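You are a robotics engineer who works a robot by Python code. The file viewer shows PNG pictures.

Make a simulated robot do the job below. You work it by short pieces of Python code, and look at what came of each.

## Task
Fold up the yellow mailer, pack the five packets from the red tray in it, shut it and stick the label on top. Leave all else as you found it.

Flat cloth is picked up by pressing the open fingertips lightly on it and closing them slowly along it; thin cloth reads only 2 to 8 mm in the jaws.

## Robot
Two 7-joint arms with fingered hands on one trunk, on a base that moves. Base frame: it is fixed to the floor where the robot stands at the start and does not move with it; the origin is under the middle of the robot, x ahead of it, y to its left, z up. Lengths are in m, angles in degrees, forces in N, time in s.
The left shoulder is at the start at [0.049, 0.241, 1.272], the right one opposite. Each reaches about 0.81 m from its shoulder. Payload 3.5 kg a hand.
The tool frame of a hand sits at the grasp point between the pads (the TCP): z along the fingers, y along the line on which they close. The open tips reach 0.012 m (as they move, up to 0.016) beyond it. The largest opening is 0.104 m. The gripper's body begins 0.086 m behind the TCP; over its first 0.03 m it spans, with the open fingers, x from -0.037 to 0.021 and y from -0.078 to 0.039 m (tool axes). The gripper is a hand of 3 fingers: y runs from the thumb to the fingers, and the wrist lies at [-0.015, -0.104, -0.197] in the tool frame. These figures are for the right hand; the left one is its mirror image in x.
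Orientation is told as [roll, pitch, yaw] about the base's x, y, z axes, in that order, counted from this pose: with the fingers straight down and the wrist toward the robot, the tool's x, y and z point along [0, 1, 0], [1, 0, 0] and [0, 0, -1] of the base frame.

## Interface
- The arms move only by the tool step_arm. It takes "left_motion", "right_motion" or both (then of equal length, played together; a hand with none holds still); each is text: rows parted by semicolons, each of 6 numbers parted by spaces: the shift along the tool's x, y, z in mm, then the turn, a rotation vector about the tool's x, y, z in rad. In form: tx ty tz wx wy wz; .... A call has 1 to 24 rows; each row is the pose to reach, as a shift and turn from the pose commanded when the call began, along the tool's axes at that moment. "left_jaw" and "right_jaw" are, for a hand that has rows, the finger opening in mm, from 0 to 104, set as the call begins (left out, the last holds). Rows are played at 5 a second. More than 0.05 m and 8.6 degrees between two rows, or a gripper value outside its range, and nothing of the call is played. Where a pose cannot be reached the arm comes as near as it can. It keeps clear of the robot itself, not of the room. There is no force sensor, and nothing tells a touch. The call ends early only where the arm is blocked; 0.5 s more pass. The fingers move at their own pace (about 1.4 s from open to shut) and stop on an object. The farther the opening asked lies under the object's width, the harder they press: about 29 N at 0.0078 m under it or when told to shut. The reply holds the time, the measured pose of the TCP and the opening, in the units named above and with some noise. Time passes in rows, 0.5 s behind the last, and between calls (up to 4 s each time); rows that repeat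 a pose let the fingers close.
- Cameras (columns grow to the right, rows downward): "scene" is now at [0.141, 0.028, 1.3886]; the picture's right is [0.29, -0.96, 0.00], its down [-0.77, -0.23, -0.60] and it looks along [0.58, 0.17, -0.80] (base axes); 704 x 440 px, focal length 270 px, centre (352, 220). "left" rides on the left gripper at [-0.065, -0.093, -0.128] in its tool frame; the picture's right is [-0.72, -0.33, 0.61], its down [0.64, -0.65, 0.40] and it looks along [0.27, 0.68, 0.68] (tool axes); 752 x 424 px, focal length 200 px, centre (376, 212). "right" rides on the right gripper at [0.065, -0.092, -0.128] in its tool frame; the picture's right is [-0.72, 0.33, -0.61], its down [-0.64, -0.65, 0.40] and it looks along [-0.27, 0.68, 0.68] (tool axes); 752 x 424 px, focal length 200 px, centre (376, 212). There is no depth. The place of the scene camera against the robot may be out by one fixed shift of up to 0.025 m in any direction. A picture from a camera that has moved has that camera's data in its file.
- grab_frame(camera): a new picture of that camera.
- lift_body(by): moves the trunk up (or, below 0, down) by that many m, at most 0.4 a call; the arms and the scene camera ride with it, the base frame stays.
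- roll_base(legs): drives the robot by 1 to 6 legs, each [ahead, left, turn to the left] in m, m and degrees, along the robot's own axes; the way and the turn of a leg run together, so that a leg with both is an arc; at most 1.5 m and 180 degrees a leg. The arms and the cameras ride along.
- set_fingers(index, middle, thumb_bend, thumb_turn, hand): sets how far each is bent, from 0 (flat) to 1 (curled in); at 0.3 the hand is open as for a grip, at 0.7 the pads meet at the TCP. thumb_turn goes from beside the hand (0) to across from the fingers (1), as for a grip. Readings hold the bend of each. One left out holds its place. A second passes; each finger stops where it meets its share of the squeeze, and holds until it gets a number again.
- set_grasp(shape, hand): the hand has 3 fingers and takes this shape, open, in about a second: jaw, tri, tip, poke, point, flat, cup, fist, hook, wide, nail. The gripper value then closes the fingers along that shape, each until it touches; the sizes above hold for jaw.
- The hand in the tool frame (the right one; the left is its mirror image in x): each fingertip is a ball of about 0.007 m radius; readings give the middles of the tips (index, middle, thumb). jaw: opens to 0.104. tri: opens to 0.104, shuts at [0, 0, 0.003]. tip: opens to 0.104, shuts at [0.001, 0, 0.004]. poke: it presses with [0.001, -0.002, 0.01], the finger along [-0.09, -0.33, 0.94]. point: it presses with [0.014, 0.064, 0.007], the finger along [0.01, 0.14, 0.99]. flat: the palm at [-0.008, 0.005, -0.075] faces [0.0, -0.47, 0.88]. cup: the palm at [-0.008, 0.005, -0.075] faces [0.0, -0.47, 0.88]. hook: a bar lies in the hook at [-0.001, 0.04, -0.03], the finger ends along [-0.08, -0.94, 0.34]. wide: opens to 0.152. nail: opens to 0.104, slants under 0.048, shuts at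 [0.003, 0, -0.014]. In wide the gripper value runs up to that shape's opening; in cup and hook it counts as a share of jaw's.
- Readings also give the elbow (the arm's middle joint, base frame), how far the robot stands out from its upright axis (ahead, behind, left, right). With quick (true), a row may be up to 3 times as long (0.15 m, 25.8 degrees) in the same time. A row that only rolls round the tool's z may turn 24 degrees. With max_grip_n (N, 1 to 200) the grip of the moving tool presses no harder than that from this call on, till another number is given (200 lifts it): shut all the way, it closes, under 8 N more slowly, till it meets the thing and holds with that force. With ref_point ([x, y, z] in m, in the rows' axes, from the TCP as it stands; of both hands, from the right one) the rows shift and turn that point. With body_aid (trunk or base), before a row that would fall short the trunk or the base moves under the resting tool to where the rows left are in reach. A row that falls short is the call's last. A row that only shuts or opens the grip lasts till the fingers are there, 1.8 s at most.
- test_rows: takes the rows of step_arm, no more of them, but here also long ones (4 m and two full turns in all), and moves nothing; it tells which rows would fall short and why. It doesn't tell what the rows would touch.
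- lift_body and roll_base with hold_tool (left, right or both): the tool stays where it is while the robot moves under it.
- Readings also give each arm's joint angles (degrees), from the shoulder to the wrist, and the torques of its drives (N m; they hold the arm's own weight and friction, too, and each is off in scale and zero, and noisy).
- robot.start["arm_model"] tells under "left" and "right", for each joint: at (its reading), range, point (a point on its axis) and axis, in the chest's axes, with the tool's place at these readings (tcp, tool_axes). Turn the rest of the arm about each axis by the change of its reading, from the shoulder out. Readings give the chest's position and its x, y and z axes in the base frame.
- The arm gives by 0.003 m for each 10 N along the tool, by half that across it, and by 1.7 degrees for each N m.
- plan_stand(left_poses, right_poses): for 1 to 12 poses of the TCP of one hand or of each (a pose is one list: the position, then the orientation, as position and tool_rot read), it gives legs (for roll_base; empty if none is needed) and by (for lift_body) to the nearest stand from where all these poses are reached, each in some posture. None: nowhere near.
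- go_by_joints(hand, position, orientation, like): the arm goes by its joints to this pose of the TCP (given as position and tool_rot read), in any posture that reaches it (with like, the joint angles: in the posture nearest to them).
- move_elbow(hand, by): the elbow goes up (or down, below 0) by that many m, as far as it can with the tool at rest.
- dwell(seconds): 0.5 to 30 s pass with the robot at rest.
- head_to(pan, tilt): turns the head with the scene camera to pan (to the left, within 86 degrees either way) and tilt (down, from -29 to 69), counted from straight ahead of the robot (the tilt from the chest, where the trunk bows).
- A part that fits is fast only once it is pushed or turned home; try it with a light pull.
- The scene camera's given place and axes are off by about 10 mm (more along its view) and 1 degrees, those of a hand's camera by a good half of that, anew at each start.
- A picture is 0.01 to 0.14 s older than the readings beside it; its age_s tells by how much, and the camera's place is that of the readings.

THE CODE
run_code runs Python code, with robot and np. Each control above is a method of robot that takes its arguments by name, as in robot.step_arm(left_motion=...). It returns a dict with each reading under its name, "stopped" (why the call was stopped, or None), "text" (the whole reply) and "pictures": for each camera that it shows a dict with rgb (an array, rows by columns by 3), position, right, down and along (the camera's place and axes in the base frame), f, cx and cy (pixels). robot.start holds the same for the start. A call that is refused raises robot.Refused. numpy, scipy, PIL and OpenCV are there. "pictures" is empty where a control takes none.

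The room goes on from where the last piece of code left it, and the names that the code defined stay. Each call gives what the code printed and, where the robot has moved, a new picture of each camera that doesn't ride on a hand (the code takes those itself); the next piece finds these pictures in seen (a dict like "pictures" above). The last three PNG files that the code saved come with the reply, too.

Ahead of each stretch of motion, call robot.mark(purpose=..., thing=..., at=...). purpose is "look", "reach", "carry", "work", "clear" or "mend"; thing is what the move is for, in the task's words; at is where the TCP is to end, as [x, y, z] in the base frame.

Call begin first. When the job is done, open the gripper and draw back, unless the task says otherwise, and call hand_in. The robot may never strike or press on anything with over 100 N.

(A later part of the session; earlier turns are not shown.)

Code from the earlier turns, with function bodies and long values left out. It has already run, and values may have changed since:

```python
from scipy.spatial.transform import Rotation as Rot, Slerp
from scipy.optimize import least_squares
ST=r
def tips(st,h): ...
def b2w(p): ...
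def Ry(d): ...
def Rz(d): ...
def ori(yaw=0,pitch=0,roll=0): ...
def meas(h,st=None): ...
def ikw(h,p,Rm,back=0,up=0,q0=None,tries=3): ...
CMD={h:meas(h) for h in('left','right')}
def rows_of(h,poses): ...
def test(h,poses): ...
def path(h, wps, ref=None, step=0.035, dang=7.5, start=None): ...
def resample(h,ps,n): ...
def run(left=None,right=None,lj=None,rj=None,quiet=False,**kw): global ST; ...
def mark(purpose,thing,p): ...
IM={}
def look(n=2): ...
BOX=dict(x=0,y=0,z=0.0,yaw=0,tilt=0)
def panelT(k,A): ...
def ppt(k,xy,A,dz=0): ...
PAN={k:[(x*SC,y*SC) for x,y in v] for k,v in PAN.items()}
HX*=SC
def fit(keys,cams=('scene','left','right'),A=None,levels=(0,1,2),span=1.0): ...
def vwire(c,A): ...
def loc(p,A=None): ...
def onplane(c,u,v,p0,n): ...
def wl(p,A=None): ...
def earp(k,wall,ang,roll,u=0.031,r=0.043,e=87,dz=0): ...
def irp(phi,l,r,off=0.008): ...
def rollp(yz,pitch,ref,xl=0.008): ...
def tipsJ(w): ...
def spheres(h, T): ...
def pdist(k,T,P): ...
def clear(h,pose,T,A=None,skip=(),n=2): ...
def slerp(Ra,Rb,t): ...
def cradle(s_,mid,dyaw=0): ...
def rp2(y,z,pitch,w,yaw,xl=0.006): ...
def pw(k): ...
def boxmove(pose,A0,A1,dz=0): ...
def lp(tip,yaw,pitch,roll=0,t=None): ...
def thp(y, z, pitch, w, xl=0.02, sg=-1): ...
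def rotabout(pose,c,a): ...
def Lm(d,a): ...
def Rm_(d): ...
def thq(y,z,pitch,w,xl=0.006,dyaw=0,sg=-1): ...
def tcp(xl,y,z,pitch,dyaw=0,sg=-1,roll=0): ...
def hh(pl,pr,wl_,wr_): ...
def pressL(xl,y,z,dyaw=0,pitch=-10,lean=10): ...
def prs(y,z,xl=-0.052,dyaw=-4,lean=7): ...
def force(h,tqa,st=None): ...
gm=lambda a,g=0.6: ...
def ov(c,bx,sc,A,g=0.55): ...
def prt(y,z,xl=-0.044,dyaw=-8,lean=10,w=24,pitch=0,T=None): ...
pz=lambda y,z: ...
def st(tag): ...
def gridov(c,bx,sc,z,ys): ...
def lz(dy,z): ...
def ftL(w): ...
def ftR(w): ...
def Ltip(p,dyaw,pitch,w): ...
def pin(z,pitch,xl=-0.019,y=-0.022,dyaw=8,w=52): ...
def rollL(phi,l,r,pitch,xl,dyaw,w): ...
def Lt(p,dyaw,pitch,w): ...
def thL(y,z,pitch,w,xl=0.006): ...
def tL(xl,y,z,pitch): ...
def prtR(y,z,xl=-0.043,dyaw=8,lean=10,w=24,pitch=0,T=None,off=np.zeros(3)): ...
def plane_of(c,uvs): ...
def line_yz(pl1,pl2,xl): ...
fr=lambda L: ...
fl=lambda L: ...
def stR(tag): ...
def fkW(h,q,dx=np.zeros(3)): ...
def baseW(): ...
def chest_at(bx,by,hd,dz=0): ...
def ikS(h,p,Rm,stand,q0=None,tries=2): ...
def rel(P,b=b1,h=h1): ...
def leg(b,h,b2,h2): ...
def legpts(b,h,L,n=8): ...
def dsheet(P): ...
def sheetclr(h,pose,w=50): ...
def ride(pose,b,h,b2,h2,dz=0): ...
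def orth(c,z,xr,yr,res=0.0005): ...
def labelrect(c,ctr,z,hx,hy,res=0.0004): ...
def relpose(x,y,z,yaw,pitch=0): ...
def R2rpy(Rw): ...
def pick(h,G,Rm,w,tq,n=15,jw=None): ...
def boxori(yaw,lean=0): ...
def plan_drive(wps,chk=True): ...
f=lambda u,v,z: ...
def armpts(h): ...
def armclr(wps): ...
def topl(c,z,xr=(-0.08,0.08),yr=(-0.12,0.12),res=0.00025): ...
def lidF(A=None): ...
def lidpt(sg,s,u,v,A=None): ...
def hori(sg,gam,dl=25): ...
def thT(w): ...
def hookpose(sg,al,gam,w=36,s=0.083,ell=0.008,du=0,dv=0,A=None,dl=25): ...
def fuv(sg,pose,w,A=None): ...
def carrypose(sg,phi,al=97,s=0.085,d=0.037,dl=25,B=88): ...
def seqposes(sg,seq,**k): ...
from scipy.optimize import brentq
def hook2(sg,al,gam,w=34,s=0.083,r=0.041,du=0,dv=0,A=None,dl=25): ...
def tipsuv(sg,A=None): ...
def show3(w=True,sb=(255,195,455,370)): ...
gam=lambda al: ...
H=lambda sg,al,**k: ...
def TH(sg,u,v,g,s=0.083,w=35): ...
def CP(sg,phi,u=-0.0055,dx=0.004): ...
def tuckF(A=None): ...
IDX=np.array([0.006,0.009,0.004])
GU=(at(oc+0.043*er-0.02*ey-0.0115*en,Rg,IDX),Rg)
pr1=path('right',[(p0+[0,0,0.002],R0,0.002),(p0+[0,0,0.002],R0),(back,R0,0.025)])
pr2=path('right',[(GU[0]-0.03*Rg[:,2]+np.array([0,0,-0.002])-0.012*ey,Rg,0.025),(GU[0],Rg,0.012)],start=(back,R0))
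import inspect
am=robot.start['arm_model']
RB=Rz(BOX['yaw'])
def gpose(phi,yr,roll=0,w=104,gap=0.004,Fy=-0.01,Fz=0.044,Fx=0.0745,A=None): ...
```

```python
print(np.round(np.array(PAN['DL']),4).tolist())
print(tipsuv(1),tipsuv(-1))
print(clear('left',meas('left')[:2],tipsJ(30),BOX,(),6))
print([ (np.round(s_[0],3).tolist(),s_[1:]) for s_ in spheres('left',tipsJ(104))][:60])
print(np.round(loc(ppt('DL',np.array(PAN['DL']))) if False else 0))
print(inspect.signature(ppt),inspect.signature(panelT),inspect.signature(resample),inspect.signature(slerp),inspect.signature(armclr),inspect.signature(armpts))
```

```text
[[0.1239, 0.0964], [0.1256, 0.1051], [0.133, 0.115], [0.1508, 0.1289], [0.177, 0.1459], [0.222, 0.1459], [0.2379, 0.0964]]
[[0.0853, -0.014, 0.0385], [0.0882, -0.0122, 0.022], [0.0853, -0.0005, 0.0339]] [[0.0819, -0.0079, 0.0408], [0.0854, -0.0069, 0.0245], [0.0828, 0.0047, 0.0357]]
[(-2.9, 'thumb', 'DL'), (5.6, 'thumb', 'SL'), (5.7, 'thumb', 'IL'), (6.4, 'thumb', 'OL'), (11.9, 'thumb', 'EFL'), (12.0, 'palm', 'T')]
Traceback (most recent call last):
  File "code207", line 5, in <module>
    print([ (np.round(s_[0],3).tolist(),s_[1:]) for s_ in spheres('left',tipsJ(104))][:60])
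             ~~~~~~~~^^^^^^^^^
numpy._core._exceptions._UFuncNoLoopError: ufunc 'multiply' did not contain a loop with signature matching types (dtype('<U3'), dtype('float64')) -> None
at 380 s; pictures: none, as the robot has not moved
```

```python
BD=dict(BOX); BD['DL']=BD['DR']=95
GP=gpose(29.7,-15,-20)
pG,RG=GP[0],GP[1]
p0,R0_=CMD['left']
def Rmix(a,b,t): 
    return (Rot.from_matrix(a)*Rot.from_rotvec((Rot.from_matrix(a).inv()*Rot.from_matrix(b)).as_rotvec()*t)).as_matrix()
print('rot',np.degrees(np.linalg.norm((Rot.from_matrix(R0_).inv()*Rot.from_matrix(RG)).as_rotvec())), np.round(loc(pG),3), np.round(RB.T@RG,2))
up_=np.array([0,0,0.002])
wA=[(p0+up_,R0_),(p0+up_-0.042*R0_[:,2],R0_,0.022)]
wB=[(wl(np.array([-0.082,0.13,0.102])),Rmix(R0_,RG,0.05)),(wl(np.array([-0.07,0.175,0.115])),Rmix(R0_,RG,0.2))]
wC=[(wl(np.array([-0.035,0.195,0.145])),Rmix(R0_,RG,0.45)),(wl(np.array([0.01,0.16,0.17])),Rmix(R0_,RG,0.7)),(wl(np.array([0.045,0.09,0.155])),Rmix(R0_,RG,0.92)),(pG-0.04*RG[:,2]+RB@np.array([0.004,0,0]),RG)]
pa1=path('left',wA+wB); pa2=path('left',wC,start=pa1[-1])
print(len(pa1),len(pa2))
q=ST['left_joint angles']
for i,ps_ in enumerate(pa1+pa2+[(pG,RG)]):
    w_=30 if i<len(pa1) else 104
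    e,q=ikw('left',ps_[0],ps_[1],q0=q,tries=1)
    print(i,np.round(loc(ps_[0]),3),clear('left',ps_,tipsJ(w_),BD,(),2),hh(ps_,meas('right')[:2],w_,0),round(float(e),2),np.round(q))
print(test('left',pa1+pa2))
```

```text
rot 130.41797398848217 [0.032 0.    0.085] [[ 0.04  0.75 -0.66]
 [ 0.96 -0.2  -0.18]
 [-0.27 -0.63 -0.73]]
8 17
0 [-0.025  0.081  0.074] [(2.4, 'thumb', 'DL'), (5.6, 'thumb', 'SL')] (79.7, 'mid', 'mid') 0.0 [  63.   42. -122.  116.  -49.  -52.   39.]
1 [-0.044  0.081  0.083] [(2.3, 'thumb', 'DL'), (13.6, 'mid', 'lid')] (79.6, 'mid', 'mid') 0.0 [  63.   43. -123.  121.  -49.  -55.   36.]
2 [-0.063  0.081  0.092] [(12.8, 'thumb', 'DL'), (15.3, 'mid', 'T')] (81.9, 'mid', 'mid') 0.0 [  62.   44. -124.  125.  -49.  -57.   34.]
3 [-0.072  0.105  0.097] [(15.1, 'mid', 'T'), (17.8, 'mid', 'lid')] (107.0, 'mid', 'mid') 0.0 [  62.   49. -125.  128.  -50.  -57.   35.]
4 [-0.082  0.13   0.102] [(15.0, 'mid', 'T'), (25.6, 'mid', 'lid')] (132.4, 'mid', 'mid') 0.0 [  63.   55. -126.  132.  -50.  -56.   36.]
5 [-0.078  0.145  0.106] [(13.9, 'mid', 'T'), (29.4, 'mid', 'lid')] (146.5, 'mid', 'mid') 0.0 [  65.   57. -125.  134.  -43.  -55.   38.]
6 [-0.074  0.16   0.111] [(23.5, 'mid', 'T'), (36.7, 'mid', 'lid')] (161.2, 'mid', 'mid') 0.0 [  68.   60. -124.  136.  -36.  -55.   39.]
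7 [-0.07   0.175  0.115] [(37.9, 'mid', 'T'), (46.3, 'mid', 'lid')] (177.0, 'mid', 'mid') 0.0 [  71.   62. -123.  138.  -27.  -53.   40.]
8 [-0.063  0.179  0.121] [(19.5, 'idx', 'lid'), (20.0, 'idx', 'DL')] (162.8, 'idx', 'mid') 0.0 [  75.   62. -122.  139.  -17.  -54.   40.]
9 [-0.056  0.183  0.127] [(25.9, 'idx', 'DL'), (25.9, 'idx', 'lid')] (170.3, 'idx', 'mid') 0.0 [  79.   62. -120.  139.   -6.  -55.   40.]
10 [-0.049  0.187  0.133] [(34.6, 'idx', 'DL'), (34.6, 'idx', 'lid')] (178.2, 'idx', 'mid') 0.0 [  83.   61. -119.  138.    4.  -55.   41.]
11 [-0.042  0.191  0.139] [(44.3, 'idx', 'DL'), (44.3, 'idx', 'lid')] (186.9, 'idx', 'mid') 0.0 [  87.   61. -117.  137.   15.  -54.   41.]
12 [-0.035  0.195  0.145] [(54.4, 'idx', 'DL'), (54.4, 'idx', 'lid')] (196.2, 'idx', 'mid') 0.0 [  90.   60. -116.  134.   25.  -54.   41.]
13 [-0.026  0.188  0.15 ] [(56.3, 'idx', 'DL'), (56.3, 'idx', 'lid')] (196.2, 'idx', 'mid') 0.0 [  92.   57. -114.  131.   35.  -55.   41.]
14 [-0.017  0.181  0.155] [(59.3, 'idx', 'DL'), (59.3, 'idx', 'lid')] (196.9, 'idx', 'mid') 0.0 [  94.   54. -113.  127.   45.  -55.   42.]
15 [-0.008  0.174  0.16 ] [(63.1, 'idx', 'DL'), (63.1, 'idx', 'lid')] (198.0, 'idx', 'mid') 0.0 [  95.   51. -111.  122.   54.  -56.   41.]
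16 [0.001 0.167 0.165] [(67.4, 'idx', 'DL'), (67.4, 'idx', 'lid')] (199.1, 'idx', 'mid') 0.0 [  96.   48. -109.  117.   62.  -57.   41.]
17 [0.01 0.16 0.17] [(72.1, 'idx', 'DL'), (72.1, 'idx', 'lid')] (200.6, 'idx', 'mid') 0.0 [  96.   45. -108.  111.   71.  -58.   40.]
18 [0.019 0.143 0.166] [(66.7, 'idx', 'DL'), (66.7, 'idx', 'lid')] (191.5, 'idx', 'mid') 0.0 [  95.   41. -106.  104.   77.  -59.   40.]
19 [0.028 0.125 0.162] [(63.5, 'idx', 'DL'), (63.5, 'idx', 'lid')] (183.4, 'idx', 'mid') 0.0 [  93.   36. -105.   97.   84.  -61.   40.]
20 [0.036 0.108 0.159] [(61.4, 'mid', 'DL'), (61.4, 'mid', 'lid')] (175.4, 'idx', 'mid') 0.0 [  91.   32. -103.   88.   90.  -63.   40.]
21 [0.045 0.09  0.155] [(57.5, 'mid', 'lid'), (57.7, 'mid', 'B')] (168.1, 'idx', 'mid') 0.0 [  89.   27. -101.   80.   95.  -65.   40.]
22 [0.051 0.062 0.141] [(46.5, 'mid', 'B'), (46.5, 'mid', 'lid')] (145.4, 'thumb', 'mid') 0.0 [  87.   22. -101.   73.   97.  -65.   40.]
23 [0.057 0.035 0.128] [(38.2, 'mid', 'B'), (38.2, 'mid', 'lid')] (120.0, 'thumb', 'mid') 0.0 [  85.   16. -100.   64.   99.  -66.   39.]
24 [0.062 0.007 0.114] [(34.7, 'mid', 'B'), (34.7, 'mid', 'lid')] (96.6, 'thumb', 'mid') 0.0 [ 82.   9. -99.  53. 101. -67.  38.]
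25 [0.032 0.    0.085] [(2.1, 'idx', 'B'), (5.5, 'thumb', 'lid')] (64.2, 'thumb', 'mid') 0.0 [  80.   11. -101.   62.   98.  -62.   44.]
Traceback (most recent call last):
  File "code208", line 20, in <module>
    print(test('left',pa1+pa2))
          ~~~~^^^^^^^^^^^^^^^^
  File "code14", line 10, in test
    r=robot.test_rows(**{h+'_motion':rows_of(h,poses)});print(r['text']);return r
Refused: the rows must be a list of 1 to 24 entries
at 380 s; pictures: none, as the robot has not moved
```

```python
wC=[(wl(np.array([-0.035,0.185,0.142])),Rmix(R0_,RG,0.45)),(wl(np.array([0.01,0.14,0.16])),Rmix(R0_,RG,0.7)),(wl(np.array([0.045,0.07,0.145])),Rmix(R0_,RG,0.92)),(pG-0.025*RG[:,2]+RB@np.array([0.003,0,0]),RG)]
pa1=[(p0+up_*0.5,R0_),(p0+up_,R0_)]+path('left',wA+wB); pa2=path('left',wC,start=pa1[-1])
print(len(pa1),len(pa2),min(clear('left',ps_,tipsJ(104),BD,(),1)[0] for ps_ in pa2))
r=test('left',pa1+pa2[:14])
```

```text
10 17 (17.5, 'idx', 'lid')
every row is in reach
left fingertips at the last pose, as now bent (base frame): [[0.589, 0.14, 0.949], [0.583, 0.155, 0.948], [0.577, 0.142, 0.955]]
at 380 s; pictures: scene
```

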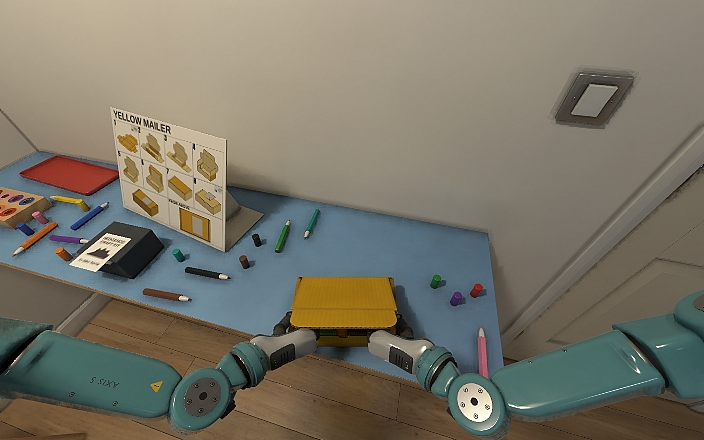

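```python
mark('clear','left dust flap',pa1[-1][0])
run(left=pa1,lj=38,max_grip_n=200)
mark('reach','back wall and lid of the yellow mailer',pG)
run(left=pa2,lj=104)
look(3)
print(fit(['x','y','yaw','lid']) )
print(BOX)
show3(True)
```

```text
t 383.2
left p [-0.1569  0.1527  0.1156] err mm [-0.3 -1.3  0.6] deg [ 0.  -0.1 -0.2] w 0.0389 bend [0.56, 0.56, 0.54, 1.0] 
   q [67.8, 63.4, -119.2, 137.7, -27.0, -52.4, 37.4] tq [4.59, 1.97, 4.36, 3.5, -0.74, -0.05, 0.07] 
   tips [[-0.1446, 0.1297, 0.1094], [-0.1353, 0.1366, 0.1216], [-0.1695, 0.1754, 0.1117]]
t 387.1
left p [-0.001   0.0166  0.1065] err mm [-3.2 -1.2  3.3] deg [-0.2  0.3 -0.1] w 0.0985 bend [0.31, 0.3, 0.33, 0.97] 
   q [78.7, 10.6, -94.3, 57.8, 94.9, -67.7, 41.1] tq [11.25, 0.05, 5.76, 0.93, 0.14, 0.22, 0.05] 
   tips [[0.0426, 0.0094, 0.0695], [0.04, 0.0242, 0.0631], [-0.0475, 0.0174, 0.1415]]
{'x': -0.0468, 'y': 0.0003, 'z': 0.0, 'yaw': 14.005, 'tilt': 0.0, 'B': 89.0, 'lid': 61.3, 'DL': 88.0, 'DR': 88.0, 'EBL': 90.0, 'EBR': 90.0, 'F': 89.55, 'EFL': 90.0, 'EFR': 90.0, 'OR': 90.0, 'SR': 90.0, 'IR': 90.0, 'OL': 90.0, 'SL': 90.0, 'IL': 90.0, 'T': 0.0}
None
{'x': -0.04680000000000002, 'y': np.float64(0.00030074408337328737), 'z': 0.0, 'yaw': 14.005000000000003, 'tilt': 0, 'B': 89.0, 'lid': 61.3, 'DL': 88, 'DR': 88, 'EBL': 90, 'EBR': 90, 'F': 89.55, 'EFL': 90, 'EFR': 90, 'OR': 90.0, 'SR': 90, 'IR': 90, 'OL': 90, 'SL': 90, 'IL': 90, 'T': 0}
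at 387 s; pictures: scene, a.png, b.png, c.png
```

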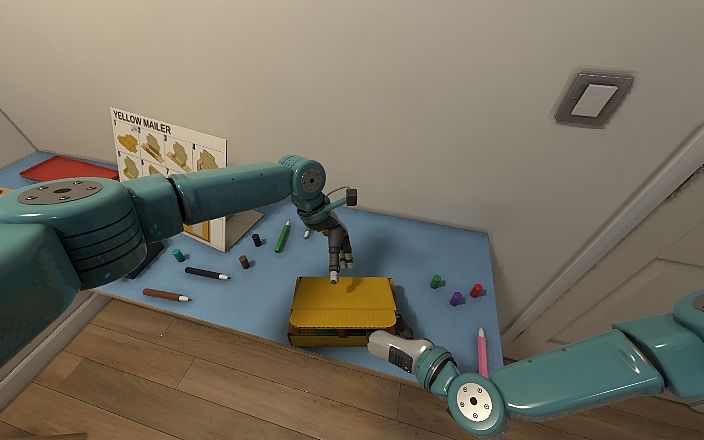

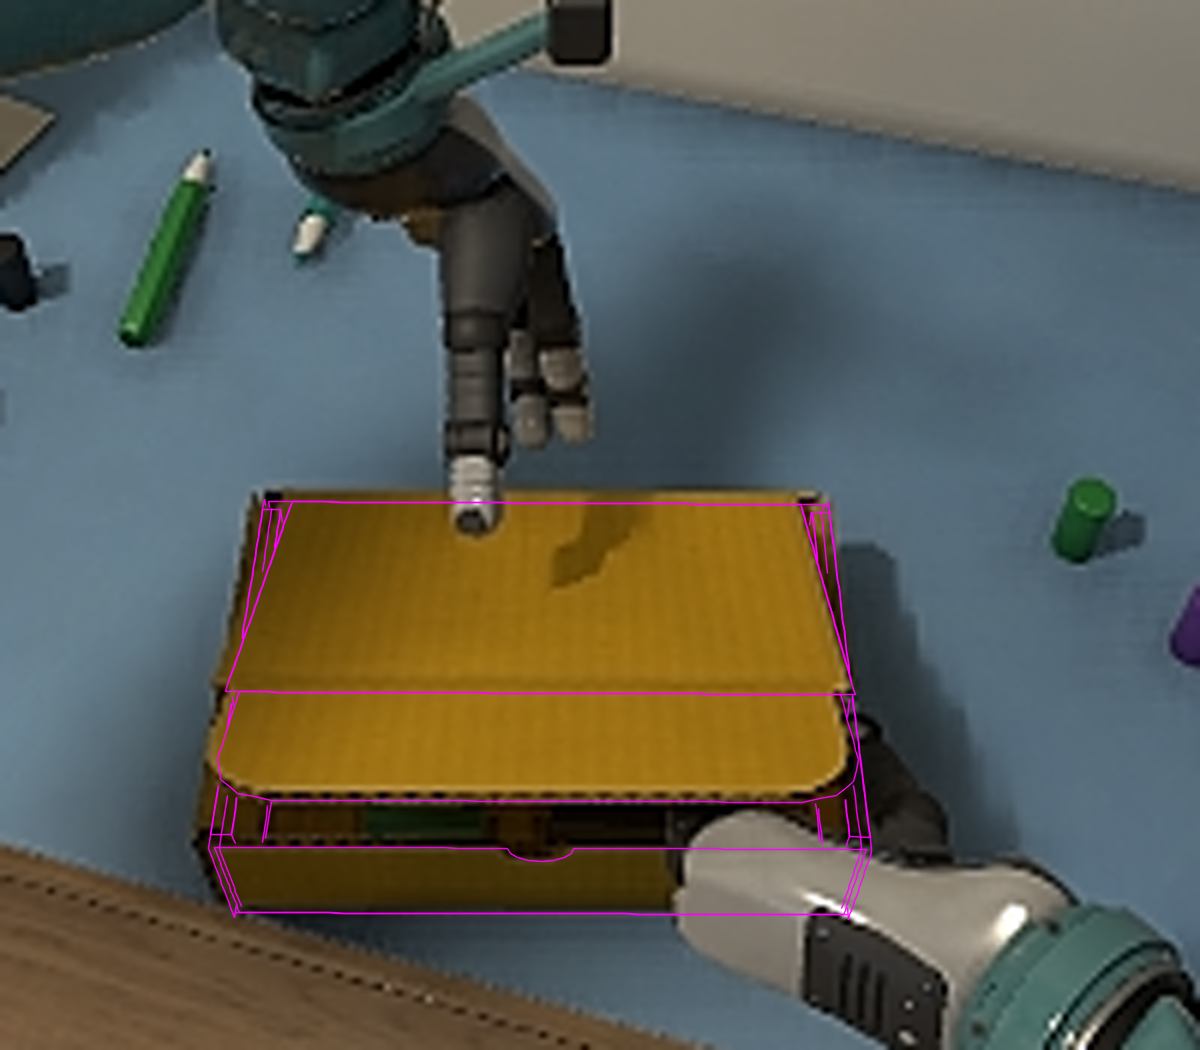

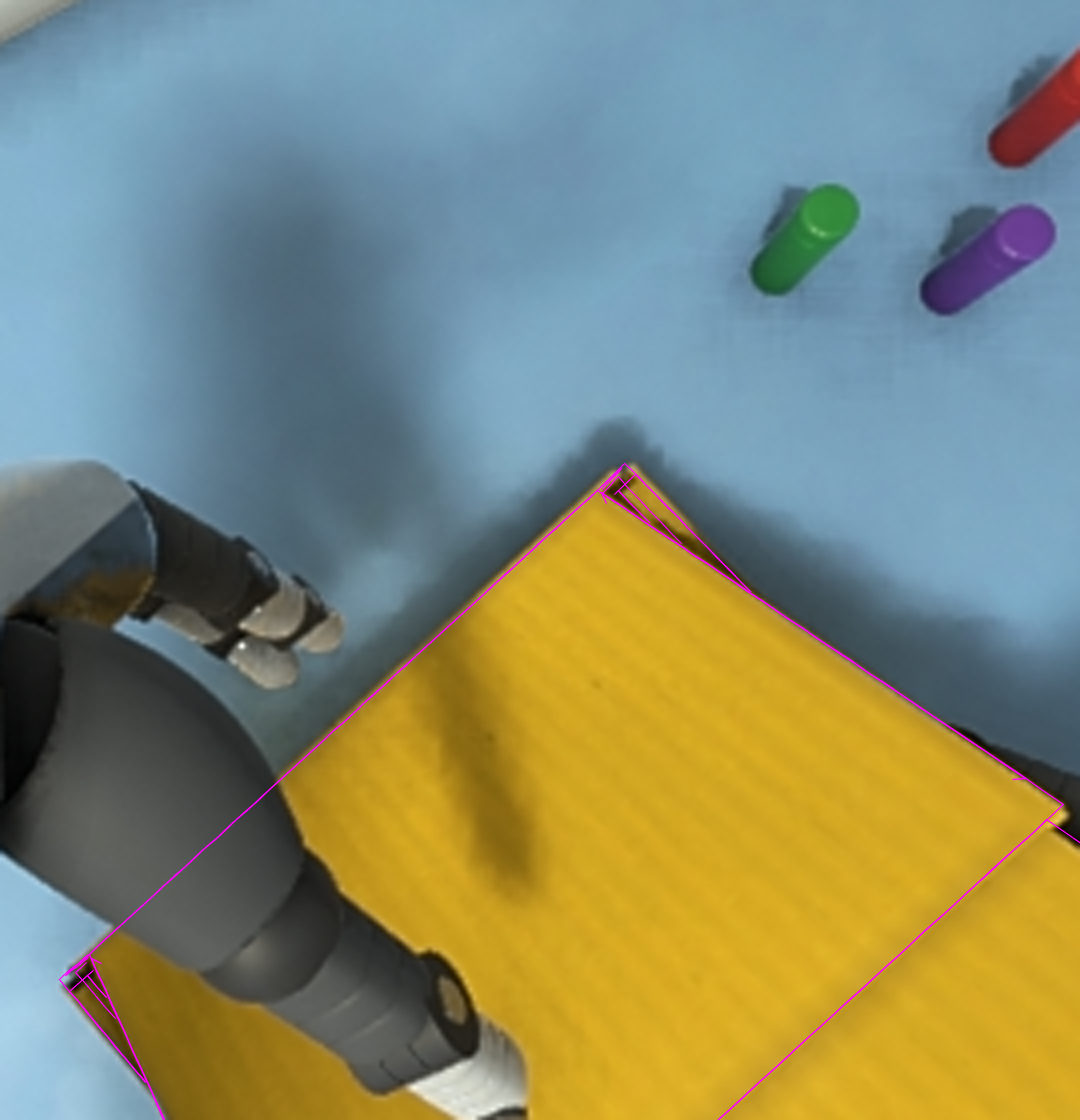

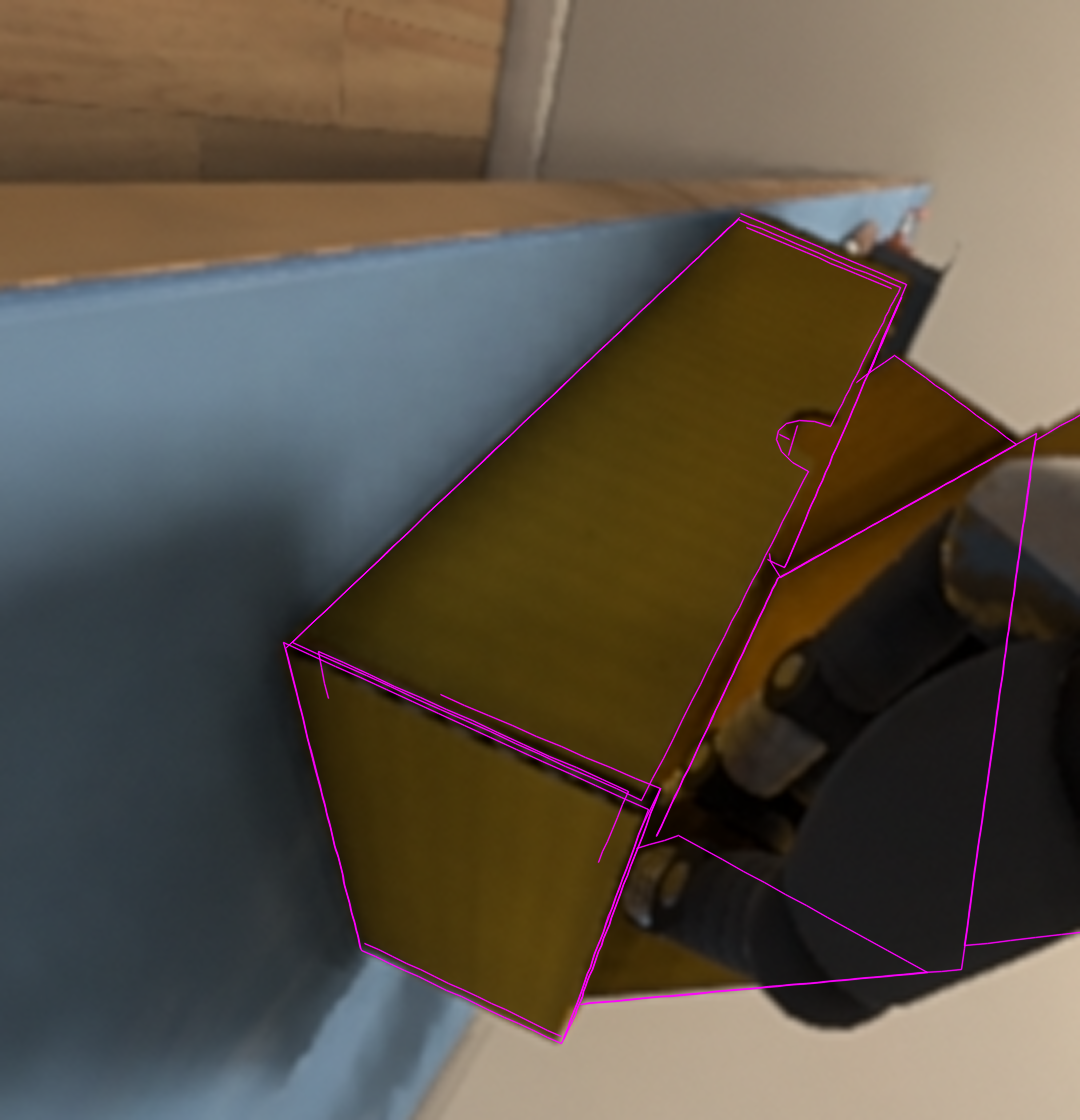

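```python
RB=Rz(BOX['yaw'])
GT=np.array([-0.0055,0,0.009])
def edgeL(phi,T,y,r=0.0507):
    c=np.array([HX+0.001-0.1227*np.cos(np.radians(phi)),y,0.0585+0.1227*np.sin(np.radians(phi))])
    a=np.radians(phi-T)
    return c+r*np.array([-np.cos(a),0,np.sin(a)])
def grv(phi,T,y,dl,gam=0,r=0.0507):
    Rm=hori(-1,gam,dl)
    return (wl(edgeL(phi,T,y,r))-Rm@GT,Rm)
p0r,R0r=CMD['right']
for y_ in [-0.02,-0.04,-0.055]:
    pre=grv(29.7,0,y_,28,0,0.0507+0.008)
    ws=[(p0r+up_,R0r),(p0r+up_-0.095*R0r[:,2],R0r),pre,grv(29.7,0,y_,28),grv(29.7,30,y_,25),grv(29.7,60,y_,20),grv(29.7,100,y_,12,0,0.04)]
    ps=path('right',ws)
    print(y_,np.round(loc(pre[0]),3),len(ps))
    r=robot.test_rows(right_motion=rows_of('right',ps)); print(r['text'])
```

```text
-0.02 [-0.103 -0.02   0.148] 12
right hand would fall short: row 7, 8 (row 7: the arm would meet the robot's body; short by 0.019 m and 1.0 degrees; another posture of the arm reaches the last pose; with body_aid the robot looks for a place from which the rows are in reach)
right fingertips at the last pose, as now bent (base frame): [[0.545, 0.012, 0.874], [0.547, 0.011, 0.89], [0.553, 0.001, 0.879]]
-0.04 [-0.103 -0.04   0.148] 11
every row is in reach
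right fingertips at the last pose, as now bent (base frame): [[0.556, -0.005, 0.874], [0.557, -0.006, 0.89], [0.563, -0.016, 0.879]]
-0.055 [-0.103 -0.055  0.148] 11
every row is in reach
right fingertips at the last pose, as now bent (base frame): [[0.563, -0.018, 0.874], [0.565, -0.018, 0.89], [0.571, -0.029, 0.879]]
at 387 s; pictures: scene
```

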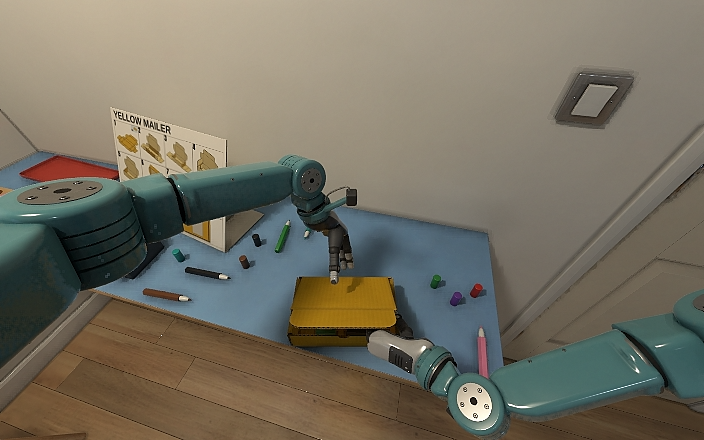

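```python
tl_=np.array([loc(t) for t in tips(ST,'left')]); print(np.round(tl_,4))
cur=tl_[:2].mean(0)
dlt=np.array([0.0748,-0.042,0.0445])-cur
pL0,RL0=CMD['left']
tg=pL0+RB@dlt
pa=path('left',[(pL0+RB@(dlt*np.array([0.3,0.8,0.35])),RL0),(tg,RL0,0.01)])
print(np.round(dlt,4),len(pa))
r=robot.test_rows(left_motion=rows_of('left',pa)); print(r['text'])
if 'every row' in r['text']:
    mark('reach','back wall and lid of the yellow mailer',tg)
    run(left=pa)
    tl_=np.array([loc(t) for t in tips(ST,'left')]); print(np.round(tl_,4))
    n_=np.array([np.sin(np.radians(29.7)),0,np.cos(np.radians(29.7))])
    print('thumb gap',(tl_[2]-np.array([HX+0.001,0,0.0585]))@n_-0.0085)
```

```text
[[ 0.7204 -0.0773  0.8715]
 [ 0.7168 -0.0627  0.8651]
 [ 0.6299 -0.0747  0.9435]]
[-0.6438  0.028  -0.8238] 80
Traceback (most recent call last):
  File "code212", line 9, in <module>
    r=robot.test_rows(left_motion=rows_of('left',pa)); print(r['text'])
Refused: the rows must be a list of 1 to 24 entries
at 387 s; pictures: none, as the robot has not moved
```

```python
def tipsL(h): return np.array([loc(b2w(t)) for t in tips(ST,h)])
tl_=tipsL('left'); print(np.round(tl_,4))
cur=tl_[:2].mean(0)
dlt=np.array([0.0748,-0.042,0.0445])-cur
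pL0,RL0=CMD['left']
tg=pL0+RB@dlt
print(np.round(dlt,4))
assert np.linalg.norm(dlt)<0.06
pa=path('left',[(pL0+RB@(dlt*np.array([0.3,0.8,0.35])),RL0),(tg,RL0,0.01)])
r=robot.test_rows(left_motion=rows_of('left',pa)); print(len(pa),r['text'])
if 'every row' in r['text']:
    mark('reach','back wall and lid of the yellow mailer',tg)
    run(left=pa)
    tl_=tipsL('left'); print(np.round(tl_,4))
    n_=np.array([np.sin(np.radians(29.7)),0,np.cos(np.radians(29.7))])
    print('thumb gap',(tl_[2]-np.array([HX+0.001,0,0.0585]))@n_-0.0085)
```

```text
[[ 0.089  -0.0128  0.0695]
 [ 0.09    0.0022  0.0631]
 [ 0.0034  0.0167  0.1415]]
[-0.0147 -0.0367 -0.0218]
3 every row is in reach
left fingertips at the last pose, as now bent (base frame): [[0.681, 0.062, 0.847], [0.674, 0.076, 0.841], [0.591, 0.042, 0.919]]
t 388.7
left p [-0.0046 -0.0226  0.0833] err mm [-1.4 -1.2  1.9] deg [ 0.   0.1 -0. ] w 0.0985 bend [0.31, 0.3, 0.33, 0.97] 
   q [77.2, 5.1, -97.2, 54.5, 94.7, -64.3, 43.4] tq [11.08, -0.49, 6.06, 0.49, 0.31, 0.12, -0.03] 
   tips [[0.0392, -0.0296, 0.0465], [0.0365, -0.0148, 0.0401], [-0.0513, -0.022, 0.1181]]
[[ 0.0762 -0.0498  0.0465]
 [ 0.0772 -0.0348  0.0401]
 [-0.0097 -0.0206  0.1181]]
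thumb gap 0.006371053691057296
at 389 s; pictures: scene
```

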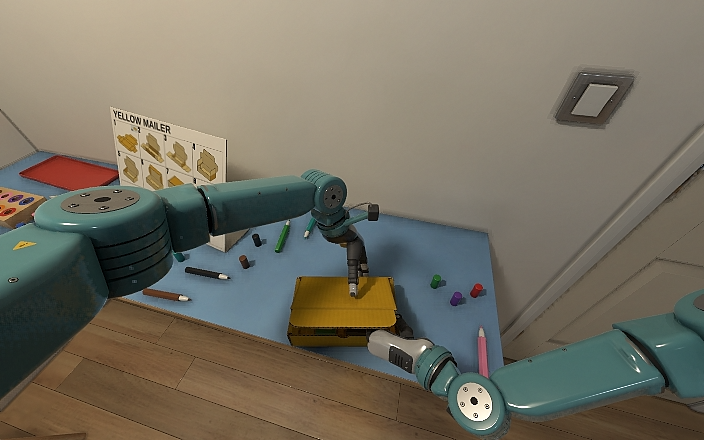

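```python
tqL0=np.array(ST['left_joint torques'])
YP=-0.044
w1_=[(p0r+up_*0.5,R0r),(p0r+up_,R0r)]+path('right',[(p0r+up_,R0r),(p0r+up_-0.045*R0r[:,2],R0r,0.023),(p0r+up_-0.085*R0r[:,2]+RB@np.array([0,0.006,0]),R0r)])
pre=grv(29.7,0,YP,28,0,0.0507+0.012)
mid_=(wl(np.array([-0.113,-0.06,0.13])),hori(-1,0,27))
w2_=path('right',[mid_,(pre[0],pre[1],0.012)],start=w1_[-1],step=0.015)
for ps_ in w1_: print(np.round(loc(ps_[0]),3),clear('right',ps_,tipsJ(38),BD,(),2))
for ps_ in w2_: print(np.round(loc(ps_[0]),3),clear('right',ps_,tipsJ(15),BD,(),2))
r=robot.test_rows(right_motion=rows_of('right',w1_+w2_)); print(r['text'])
if 'every row' in r['text']:
    mark('clear','right dust flap',w1_[-1][0])
    run(right=w1_,rj=38,max_grip_n=200)
    mark('reach','tuck flap of the yellow mailer',pre[0])
    run(right=w2_,rj=1)
    look(3); fit(['x','y','yaw','lid']); print(ST['right_fingertips'],np.round(tipsL('right'),4))
    show3(True)
```

```text
[-0.026 -0.084  0.069] [(2.0, 'thumb', 'OR'), (2.0, 'thumb', 'SR')]
[-0.026 -0.084  0.07 ] [(2.9, 'thumb', 'OR'), (2.9, 'thumb', 'SR')]
[-0.026 -0.084  0.07 ] [(2.9, 'thumb', 'OR'), (2.9, 'thumb', 'SR')]
[-0.046 -0.084  0.08 ] [(9.9, 'thumb', 'DR'), (11.9, 'thumb', 'OR')]
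[-0.067 -0.083  0.09 ] [(17.0, 'idx', 'F'), (19.0, 'mid', 'T')]
[-0.085 -0.08   0.098] [(20.7, 'mid', 'T'), (28.9, 'mid', 'lid')]
[-0.103 -0.076  0.106] [(22.3, 'mid', 'T'), (44.8, 'mid', 'lid')]
[-0.106 -0.071  0.114] [(17.4, 'mid', 'T'), (48.4, 'mid', 'lid')]
[-0.11  -0.065  0.122] [(13.3, 'mid', 'T'), (52.7, 'mid', 'lid')]
[-0.113 -0.06   0.13 ] [(12.2, 'mid', 'T'), (57.9, 'mid', 'lid')]
[-0.111 -0.055  0.137] [(9.0, 'mid', 'T'), (58.1, 'mid', 'lid')]
[-0.109 -0.049  0.143] [(8.4, 'mid', 'T'), (59.1, 'mid', 'lid')]
[-0.107 -0.044  0.15 ] [(10.2, 'thumb', 'T'), (60.3, 'thumb', 'lid')]
every row is in reach
right fingertips at the last pose, as now bent (base frame): [[0.521, -0.032, 0.946], [0.526, -0.029, 0.961], [0.53, -0.041, 0.95]]
t 391.6
right p [-0.1297 -0.098   0.1062] err mm [-1.7  0.5 -0.2] deg [0.2 0.3 0. ] w 0.0392 bend [0.56, 0.56, 0.54, 1.0] 
   q [59.2, 38.3, -126.7, 130.8, 132.8, 70.6, -152.5] tq [6.95, 0.34, 2.41, 4.66, -0.85, 0.3, 0.1] 
   tips [[-0.1341, -0.0731, 0.099], [-0.1268, -0.0711, 0.1148], [-0.121, -0.1248, 0.1048]]
t 393.4
right p [-0.1376 -0.0677  0.1504] err mm [2.2 0.5 0.7] deg [ 0.1 -0.1  0.2] w 0.0066 bend [0.7, 0.7, 0.65, 1.0] 
   q [63.3, 33.9, -121.7, 138.2, 146.0, 74.3, -159.6] tq [7.85, 0.21, 2.91, 4.72, -0.85, 0.1, 0.1] 
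   tips [[-0.1385, -0.0601, 0.1438], [-0.1307, -0.057, 0.1587], [-0.1316, -0.0806, 0.1492]]
{'x': -0.0468, 'y': 0.0023, 'z': 0.0, 'yaw': 13.655, 'tilt': 0.0, 'B': 89.0, 'lid': 55.3, 'DL': 88.0, 'DR': 88.0, 'EBL': 90.0, 'EBR': 90.0, 'F': 89.55, 'EFL': 90.0, 'EFR': 90.0, 'OR': 90.0, 'SR': 90.0, 'IR': 90.0, 'OL': 90.0, 'SL': 90.0, 'IL': 90.0, 'T': 0.0}
[[0.0054, 0.0076, 0.0039], [-0.0116, 0.0087, 0.0043], [-0.0002, -0.0139, 0.0029]] [[-0.1039 -0.039   0.1438]
 [-0.0956 -0.0379  0.1587]
 [-0.1019 -0.0605  0.1492]]
at 395 s; pictures: scene, a.png, b.png, c.png
```

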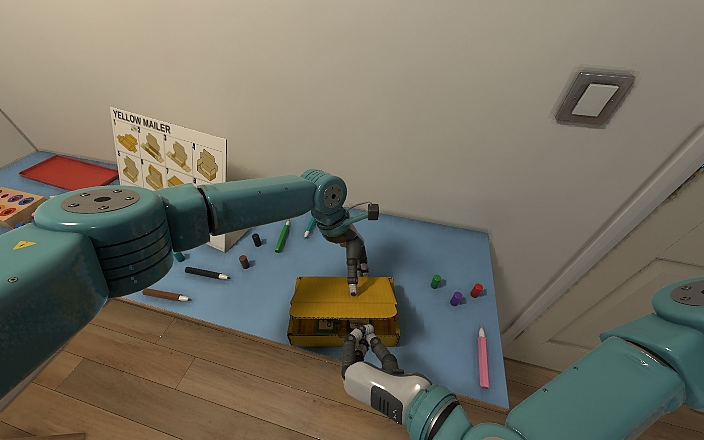

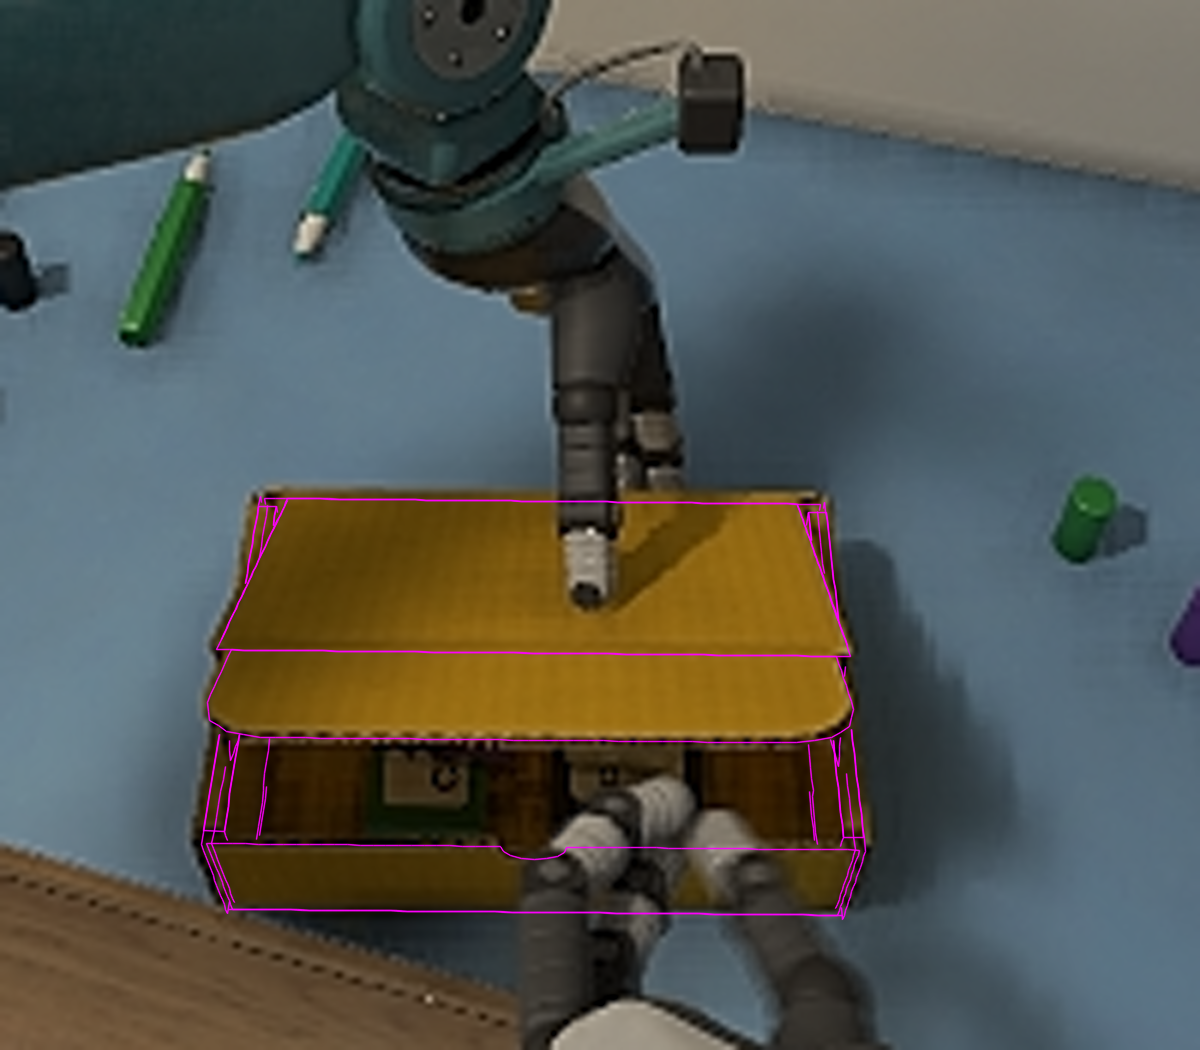

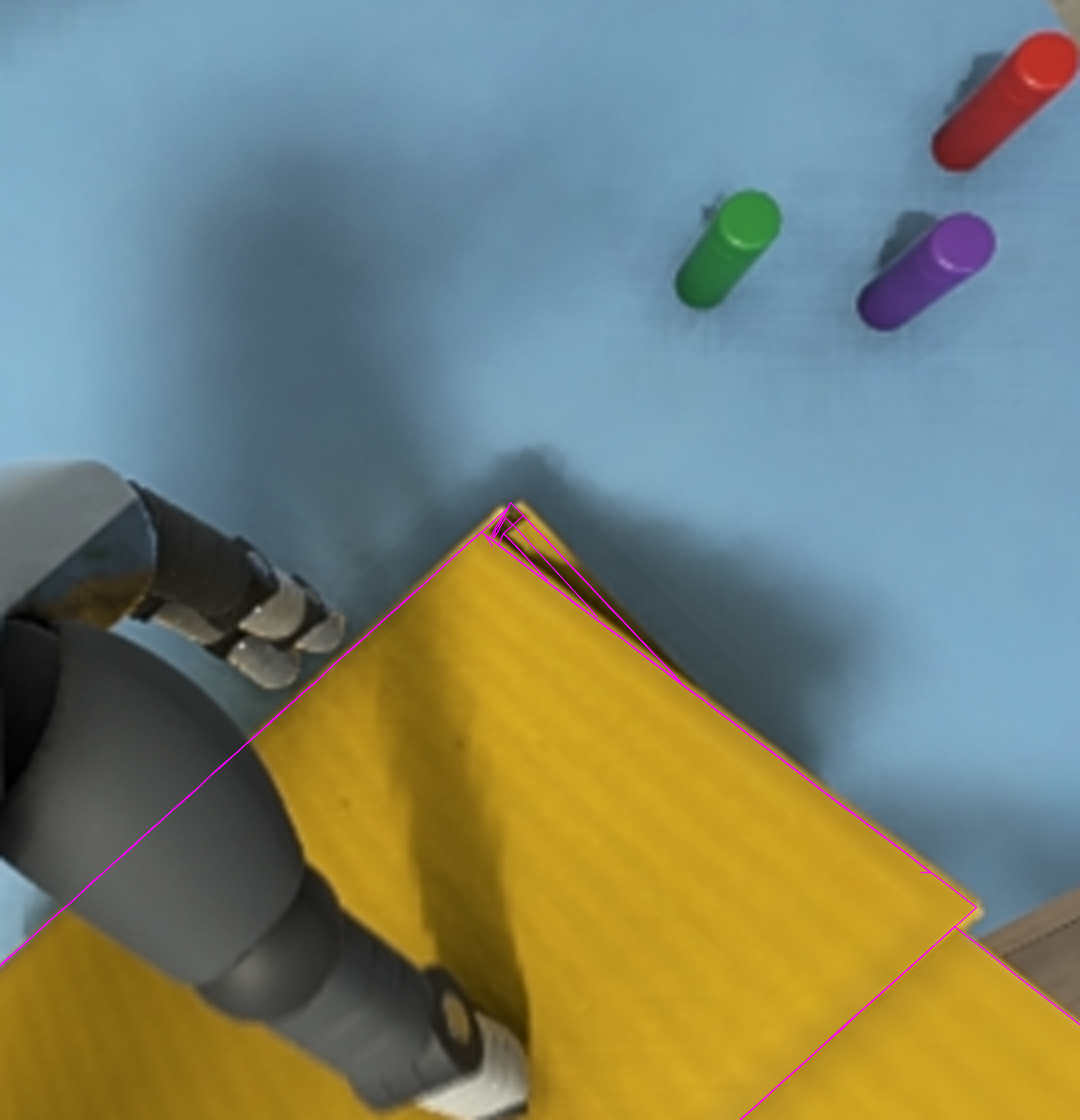

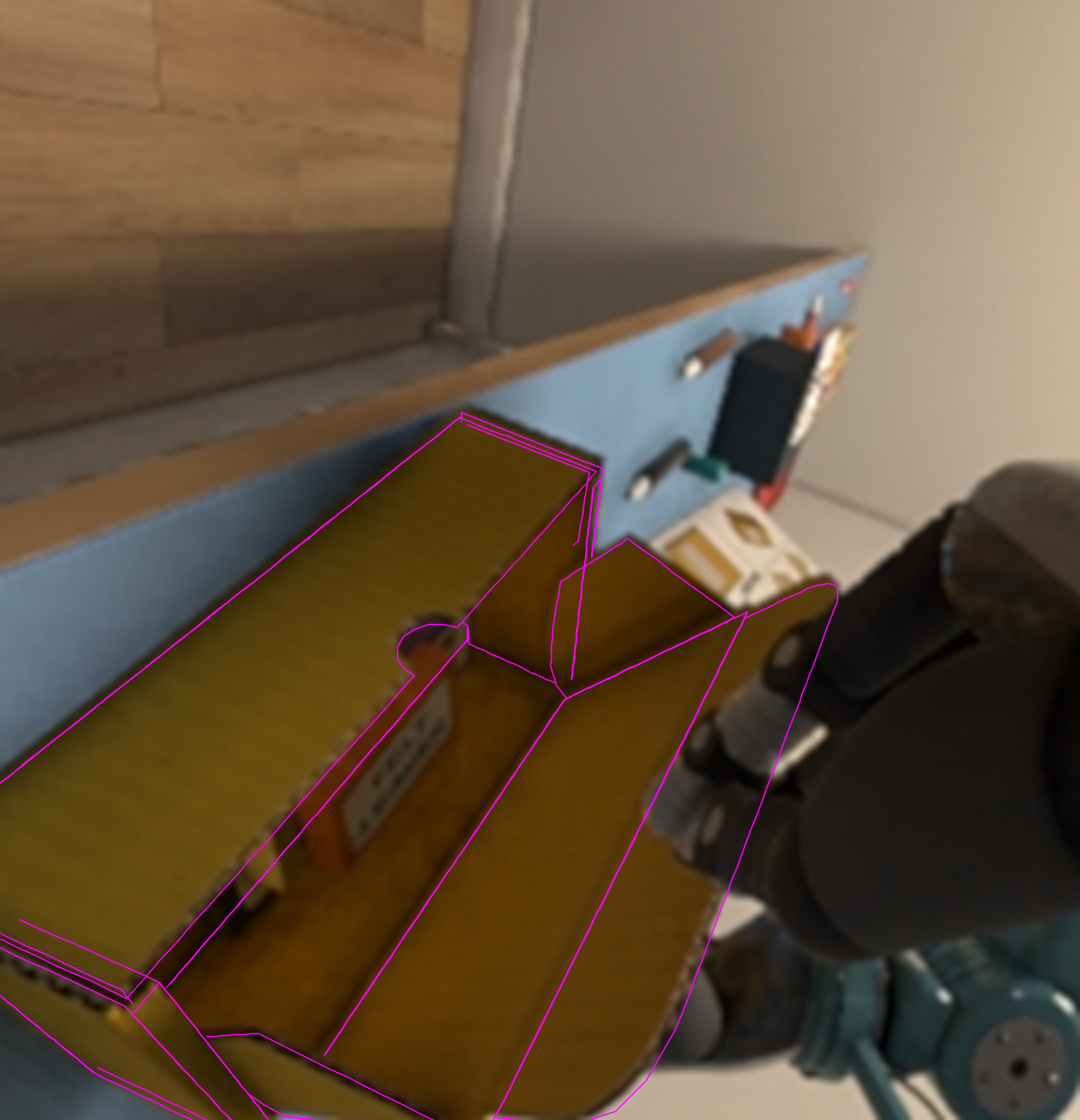

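```python
print(np.round(tipsL('left'),4), ST['left_bend'], force('left',tqL0))
for cams_ in [('scene',),('left',),('right',),('scene','left','right')]:
    A=dict(BOX); fit(['lid','T'],cams=cams_,A=A); print(cams_,A['lid'],A['T'])
print(tuckF()[0], loc(tuckF()[0]+0.0507*tuckF()[1]))
for c in ['scene','right']:
    print(c, np.round(loc(IM[c]['position']),3) if 'position' in IM[c] else IM[c].keys())
```

```text
[[ 0.0761 -0.0512  0.0465]
 [ 0.077  -0.0362  0.0401]
 [-0.0101 -0.0226  0.1193]] [0.31, 0.3, 0.33, 0.97] [-0.6 -0.1 -1. ]
{'x': -0.0468, 'y': 0.0023, 'z': 0.0, 'yaw': 13.655, 'tilt': 0.0, 'B': 89.0, 'lid': 54.55, 'DL': 88.0, 'DR': 88.0, 'EBL': 90.0, 'EBR': 90.0, 'F': 89.55, 'EFL': 90.0, 'EFR': 90.0, 'OR': 90.0, 'SR': 90.0, 'IR': 90.0, 'OL': 90.0, 'SL': 90.0, 'IL': 90.0, 'T': -24.75}
('scene',) 54.55 -24.75
{'x': -0.0468, 'y': 0.0023, 'z': 0.0, 'yaw': 13.655, 'tilt': 0.0, 'B': 89.0, 'lid': 59.05, 'DL': 88.0, 'DR': 88.0, 'EBL': 90.0, 'EBR': 90.0, 'F': 89.55, 'EFL': 90.0, 'EFR': 90.0, 'OR': 90.0, 'SR': 90.0, 'IR': 90.0, 'OL': 90.0, 'SL': 90.0, 'IL': 90.0, 'T': -15.0}
('left',) 59.05 -15.0
{'x': -0.0468, 'y': 0.0023, 'z': 0.0, 'yaw': 13.655, 'tilt': 0.0, 'B': 89.0, 'lid': 56.05, 'DL': 88.0, 'DR': 88.0, 'EBL': 90.0, 'EBR': 90.0, 'F': 89.55, 'EFL': 90.0, 'EFR': 90.0, 'OR': 90.0, 'SR': 90.0, 'IR': 90.0, 'OL': 90.0, 'SL': 90.0, 'IL': 90.0, 'T': 1.5}
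('right',) 56.05 1.5
{'x': -0.0468, 'y': 0.0023, 'z': 0.0, 'yaw': 13.655, 'tilt': 0.0, 'B': 89.0, 'lid': 55.3, 'DL': 88.0, 'DR': 88.0, 'EBL': 90.0, 'EBR': 90.0, 'F': 89.55, 'EFL': 90.0, 'EFR': 90.0, 'OR': 90.0, 'SR': 90.0, 'IR': 90.0, 'OL': 90.0, 'SL': 90.0, 'IL': 90.0, 'T': 1.5}
('scene', 'left', 'right') 55.3 1.5
[-0.0806 -0.0059  0.1301] [-0.076   0.      0.1597]
scene [-0.275 -0.011  0.587]
right [-0.248 -0.133  0.153]
at 395 s; pictures: none, as the robot has not moved
```

```python
from scipy.optimize import fsolve
RB=Rz(BOX['yaw'])
TB=np.array(ST['right_fingertips'])
def tfr(phi,T):
    c=np.array([HX+0.001-0.1227*np.cos(np.radians(phi)),0.0585+0.1227*np.sin(np.radians(phi))])
    a=np.radians(phi-T); return c,np.array([-np.cos(a),np.sin(a)]),np.array([np.sin(a),np.cos(a)])
def bdist(P,phi,T):
    c,e,n=tfr(phi,T); d=P-c; u=d@e; v=d@n
    du=max(u-0.0507,0); dv=abs(v)-0.0015
    return (np.hypot(du,max(dv,0)) if (du>0) else dv)-0.007
def balls(dl):
    Rl=RB.T@hori(-1,0,dl); return (Rl@TB.T).T[:,[0,2]]
def seat(phi,T,dl):
    Bs=balls(dl); c,e,n=tfr(phi,T)
    x0=c+e*0.0507-(Bs[1]+Bs[2])/2+0.005*np.array([-np.cos(np.radians(dl)),np.sin(np.radians(dl))])
    r=least_squares(lambda x:[1e3*bdist(x+Bs[1],phi,T),1e3*bdist(x+Bs[2],phi,T)],x0,x_scale=1e-3)
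    return r.x
def face(phi,T,dl,rm):
    Bs=balls(dl); c,e,n=tfr(phi,T)
    f=lambda v:min(bdist(c+e*rm+n*v-Bs[1]+b,phi,T) for b in Bs)
    v=brentq(f,0.008,0.03); return c+e*rm+n*v-Bs[1]
def P3(x,dl,y=YP): return (wl(np.array([x[0],y,x[1]])),hori(-1,0,dl))
Hh2=np.array([HX+0.001,0.0585])
def tohinge(x): d=Hh2-x; return d/np.linalg.norm(d)
SCH=[(35,0,38,0.005),(34.6,10,35,0.006),(34.3,20,32,0.006),(34,30,28,0.006),(34,40,23,0.006),(34,50,18,0.006),(34,60,13,0.006)]
x0=seat(35,0,38); c,e,n=tfr(35,0)
arcT=[]
for phi,T,dl,pl_ in SCH:
    x=seat(phi,T,dl); c_,e_,n_=tfr(phi,T); Bs=balls(dl)
    print(T,np.round(x,4),[ (round(1e3*(x+b-c_)@e_,1),round(1e3*(x+b-c_)@n_,1)) for b in Bs])
    arcT.append(P3(x+pl_*tohinge(x),dl))
appT=path('right',[P3(x0+0.010*e+0.001*n,36),P3(x0+0.004*e+0.001*n,38),P3(x0+0.0005*n,38)],step=0.008)
for ps_ in appT: print(np.round(loc(ps_[0]),4))
r=robot.test_rows(right_motion=rows_of('right',appT+arcT+[P3(face(33,80,7,0.045),7),P3(face(31,105,7,0.03),7)])); print(r['text'])
```

```text
0 [-0.0874  0.1597] [(np.float64(56.4), np.float64(-10.0)), (np.float64(55.1), np.float64(6.9)), (np.float64(57.1), np.float64(-4.4))]
10 [-0.0923  0.1506] [(np.float64(57.5), np.float64(-9.0)), (np.float64(54.0), np.float64(7.7)), (np.float64(57.5), np.float64(-3.3))]
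20 [-0.0956  0.141 ] [(np.float64(58.4), np.float64(-7.9)), (np.float64(52.9), np.float64(8.2)), (np.float64(57.7), np.float64(-2.3))]
30 [-0.0972  0.1309] [(np.float64(59.1), np.float64(-7.0)), (np.float64(51.8), np.float64(8.4)), (np.float64(57.7), np.float64(-1.4))]
40 [-0.097   0.1212] [(np.float64(59.5), np.float64(-6.2)), (np.float64(50.9), np.float64(8.5)), (np.float64(57.7), np.float64(-0.8))]
50 [-0.0952  0.1118] [(np.float64(60.0), np.float64(-5.4)), (np.float64(50.2), np.float64(8.5)), (np.float64(57.7), np.float64(-0.2))]
60 [-0.0919  0.1027] [(np.float64(60.4), np.float64(-4.5)), (np.float64(49.4), np.float64(8.5)), (np.float64(57.7), np.float64(0.5))]
[-0.103  -0.0457  0.1552]
[-0.099  -0.0449  0.1607]
[-0.095  -0.044   0.1662]
[-0.0901 -0.044   0.1628]
[-0.0871 -0.044   0.1601]
every row is in reach
right fingertips at the last pose, as now bent (base frame): [[0.556, -0.002, 0.881], [0.558, -0.003, 0.899], [0.555, -0.004, 0.889]]
at 397 s; pictures: scene
```

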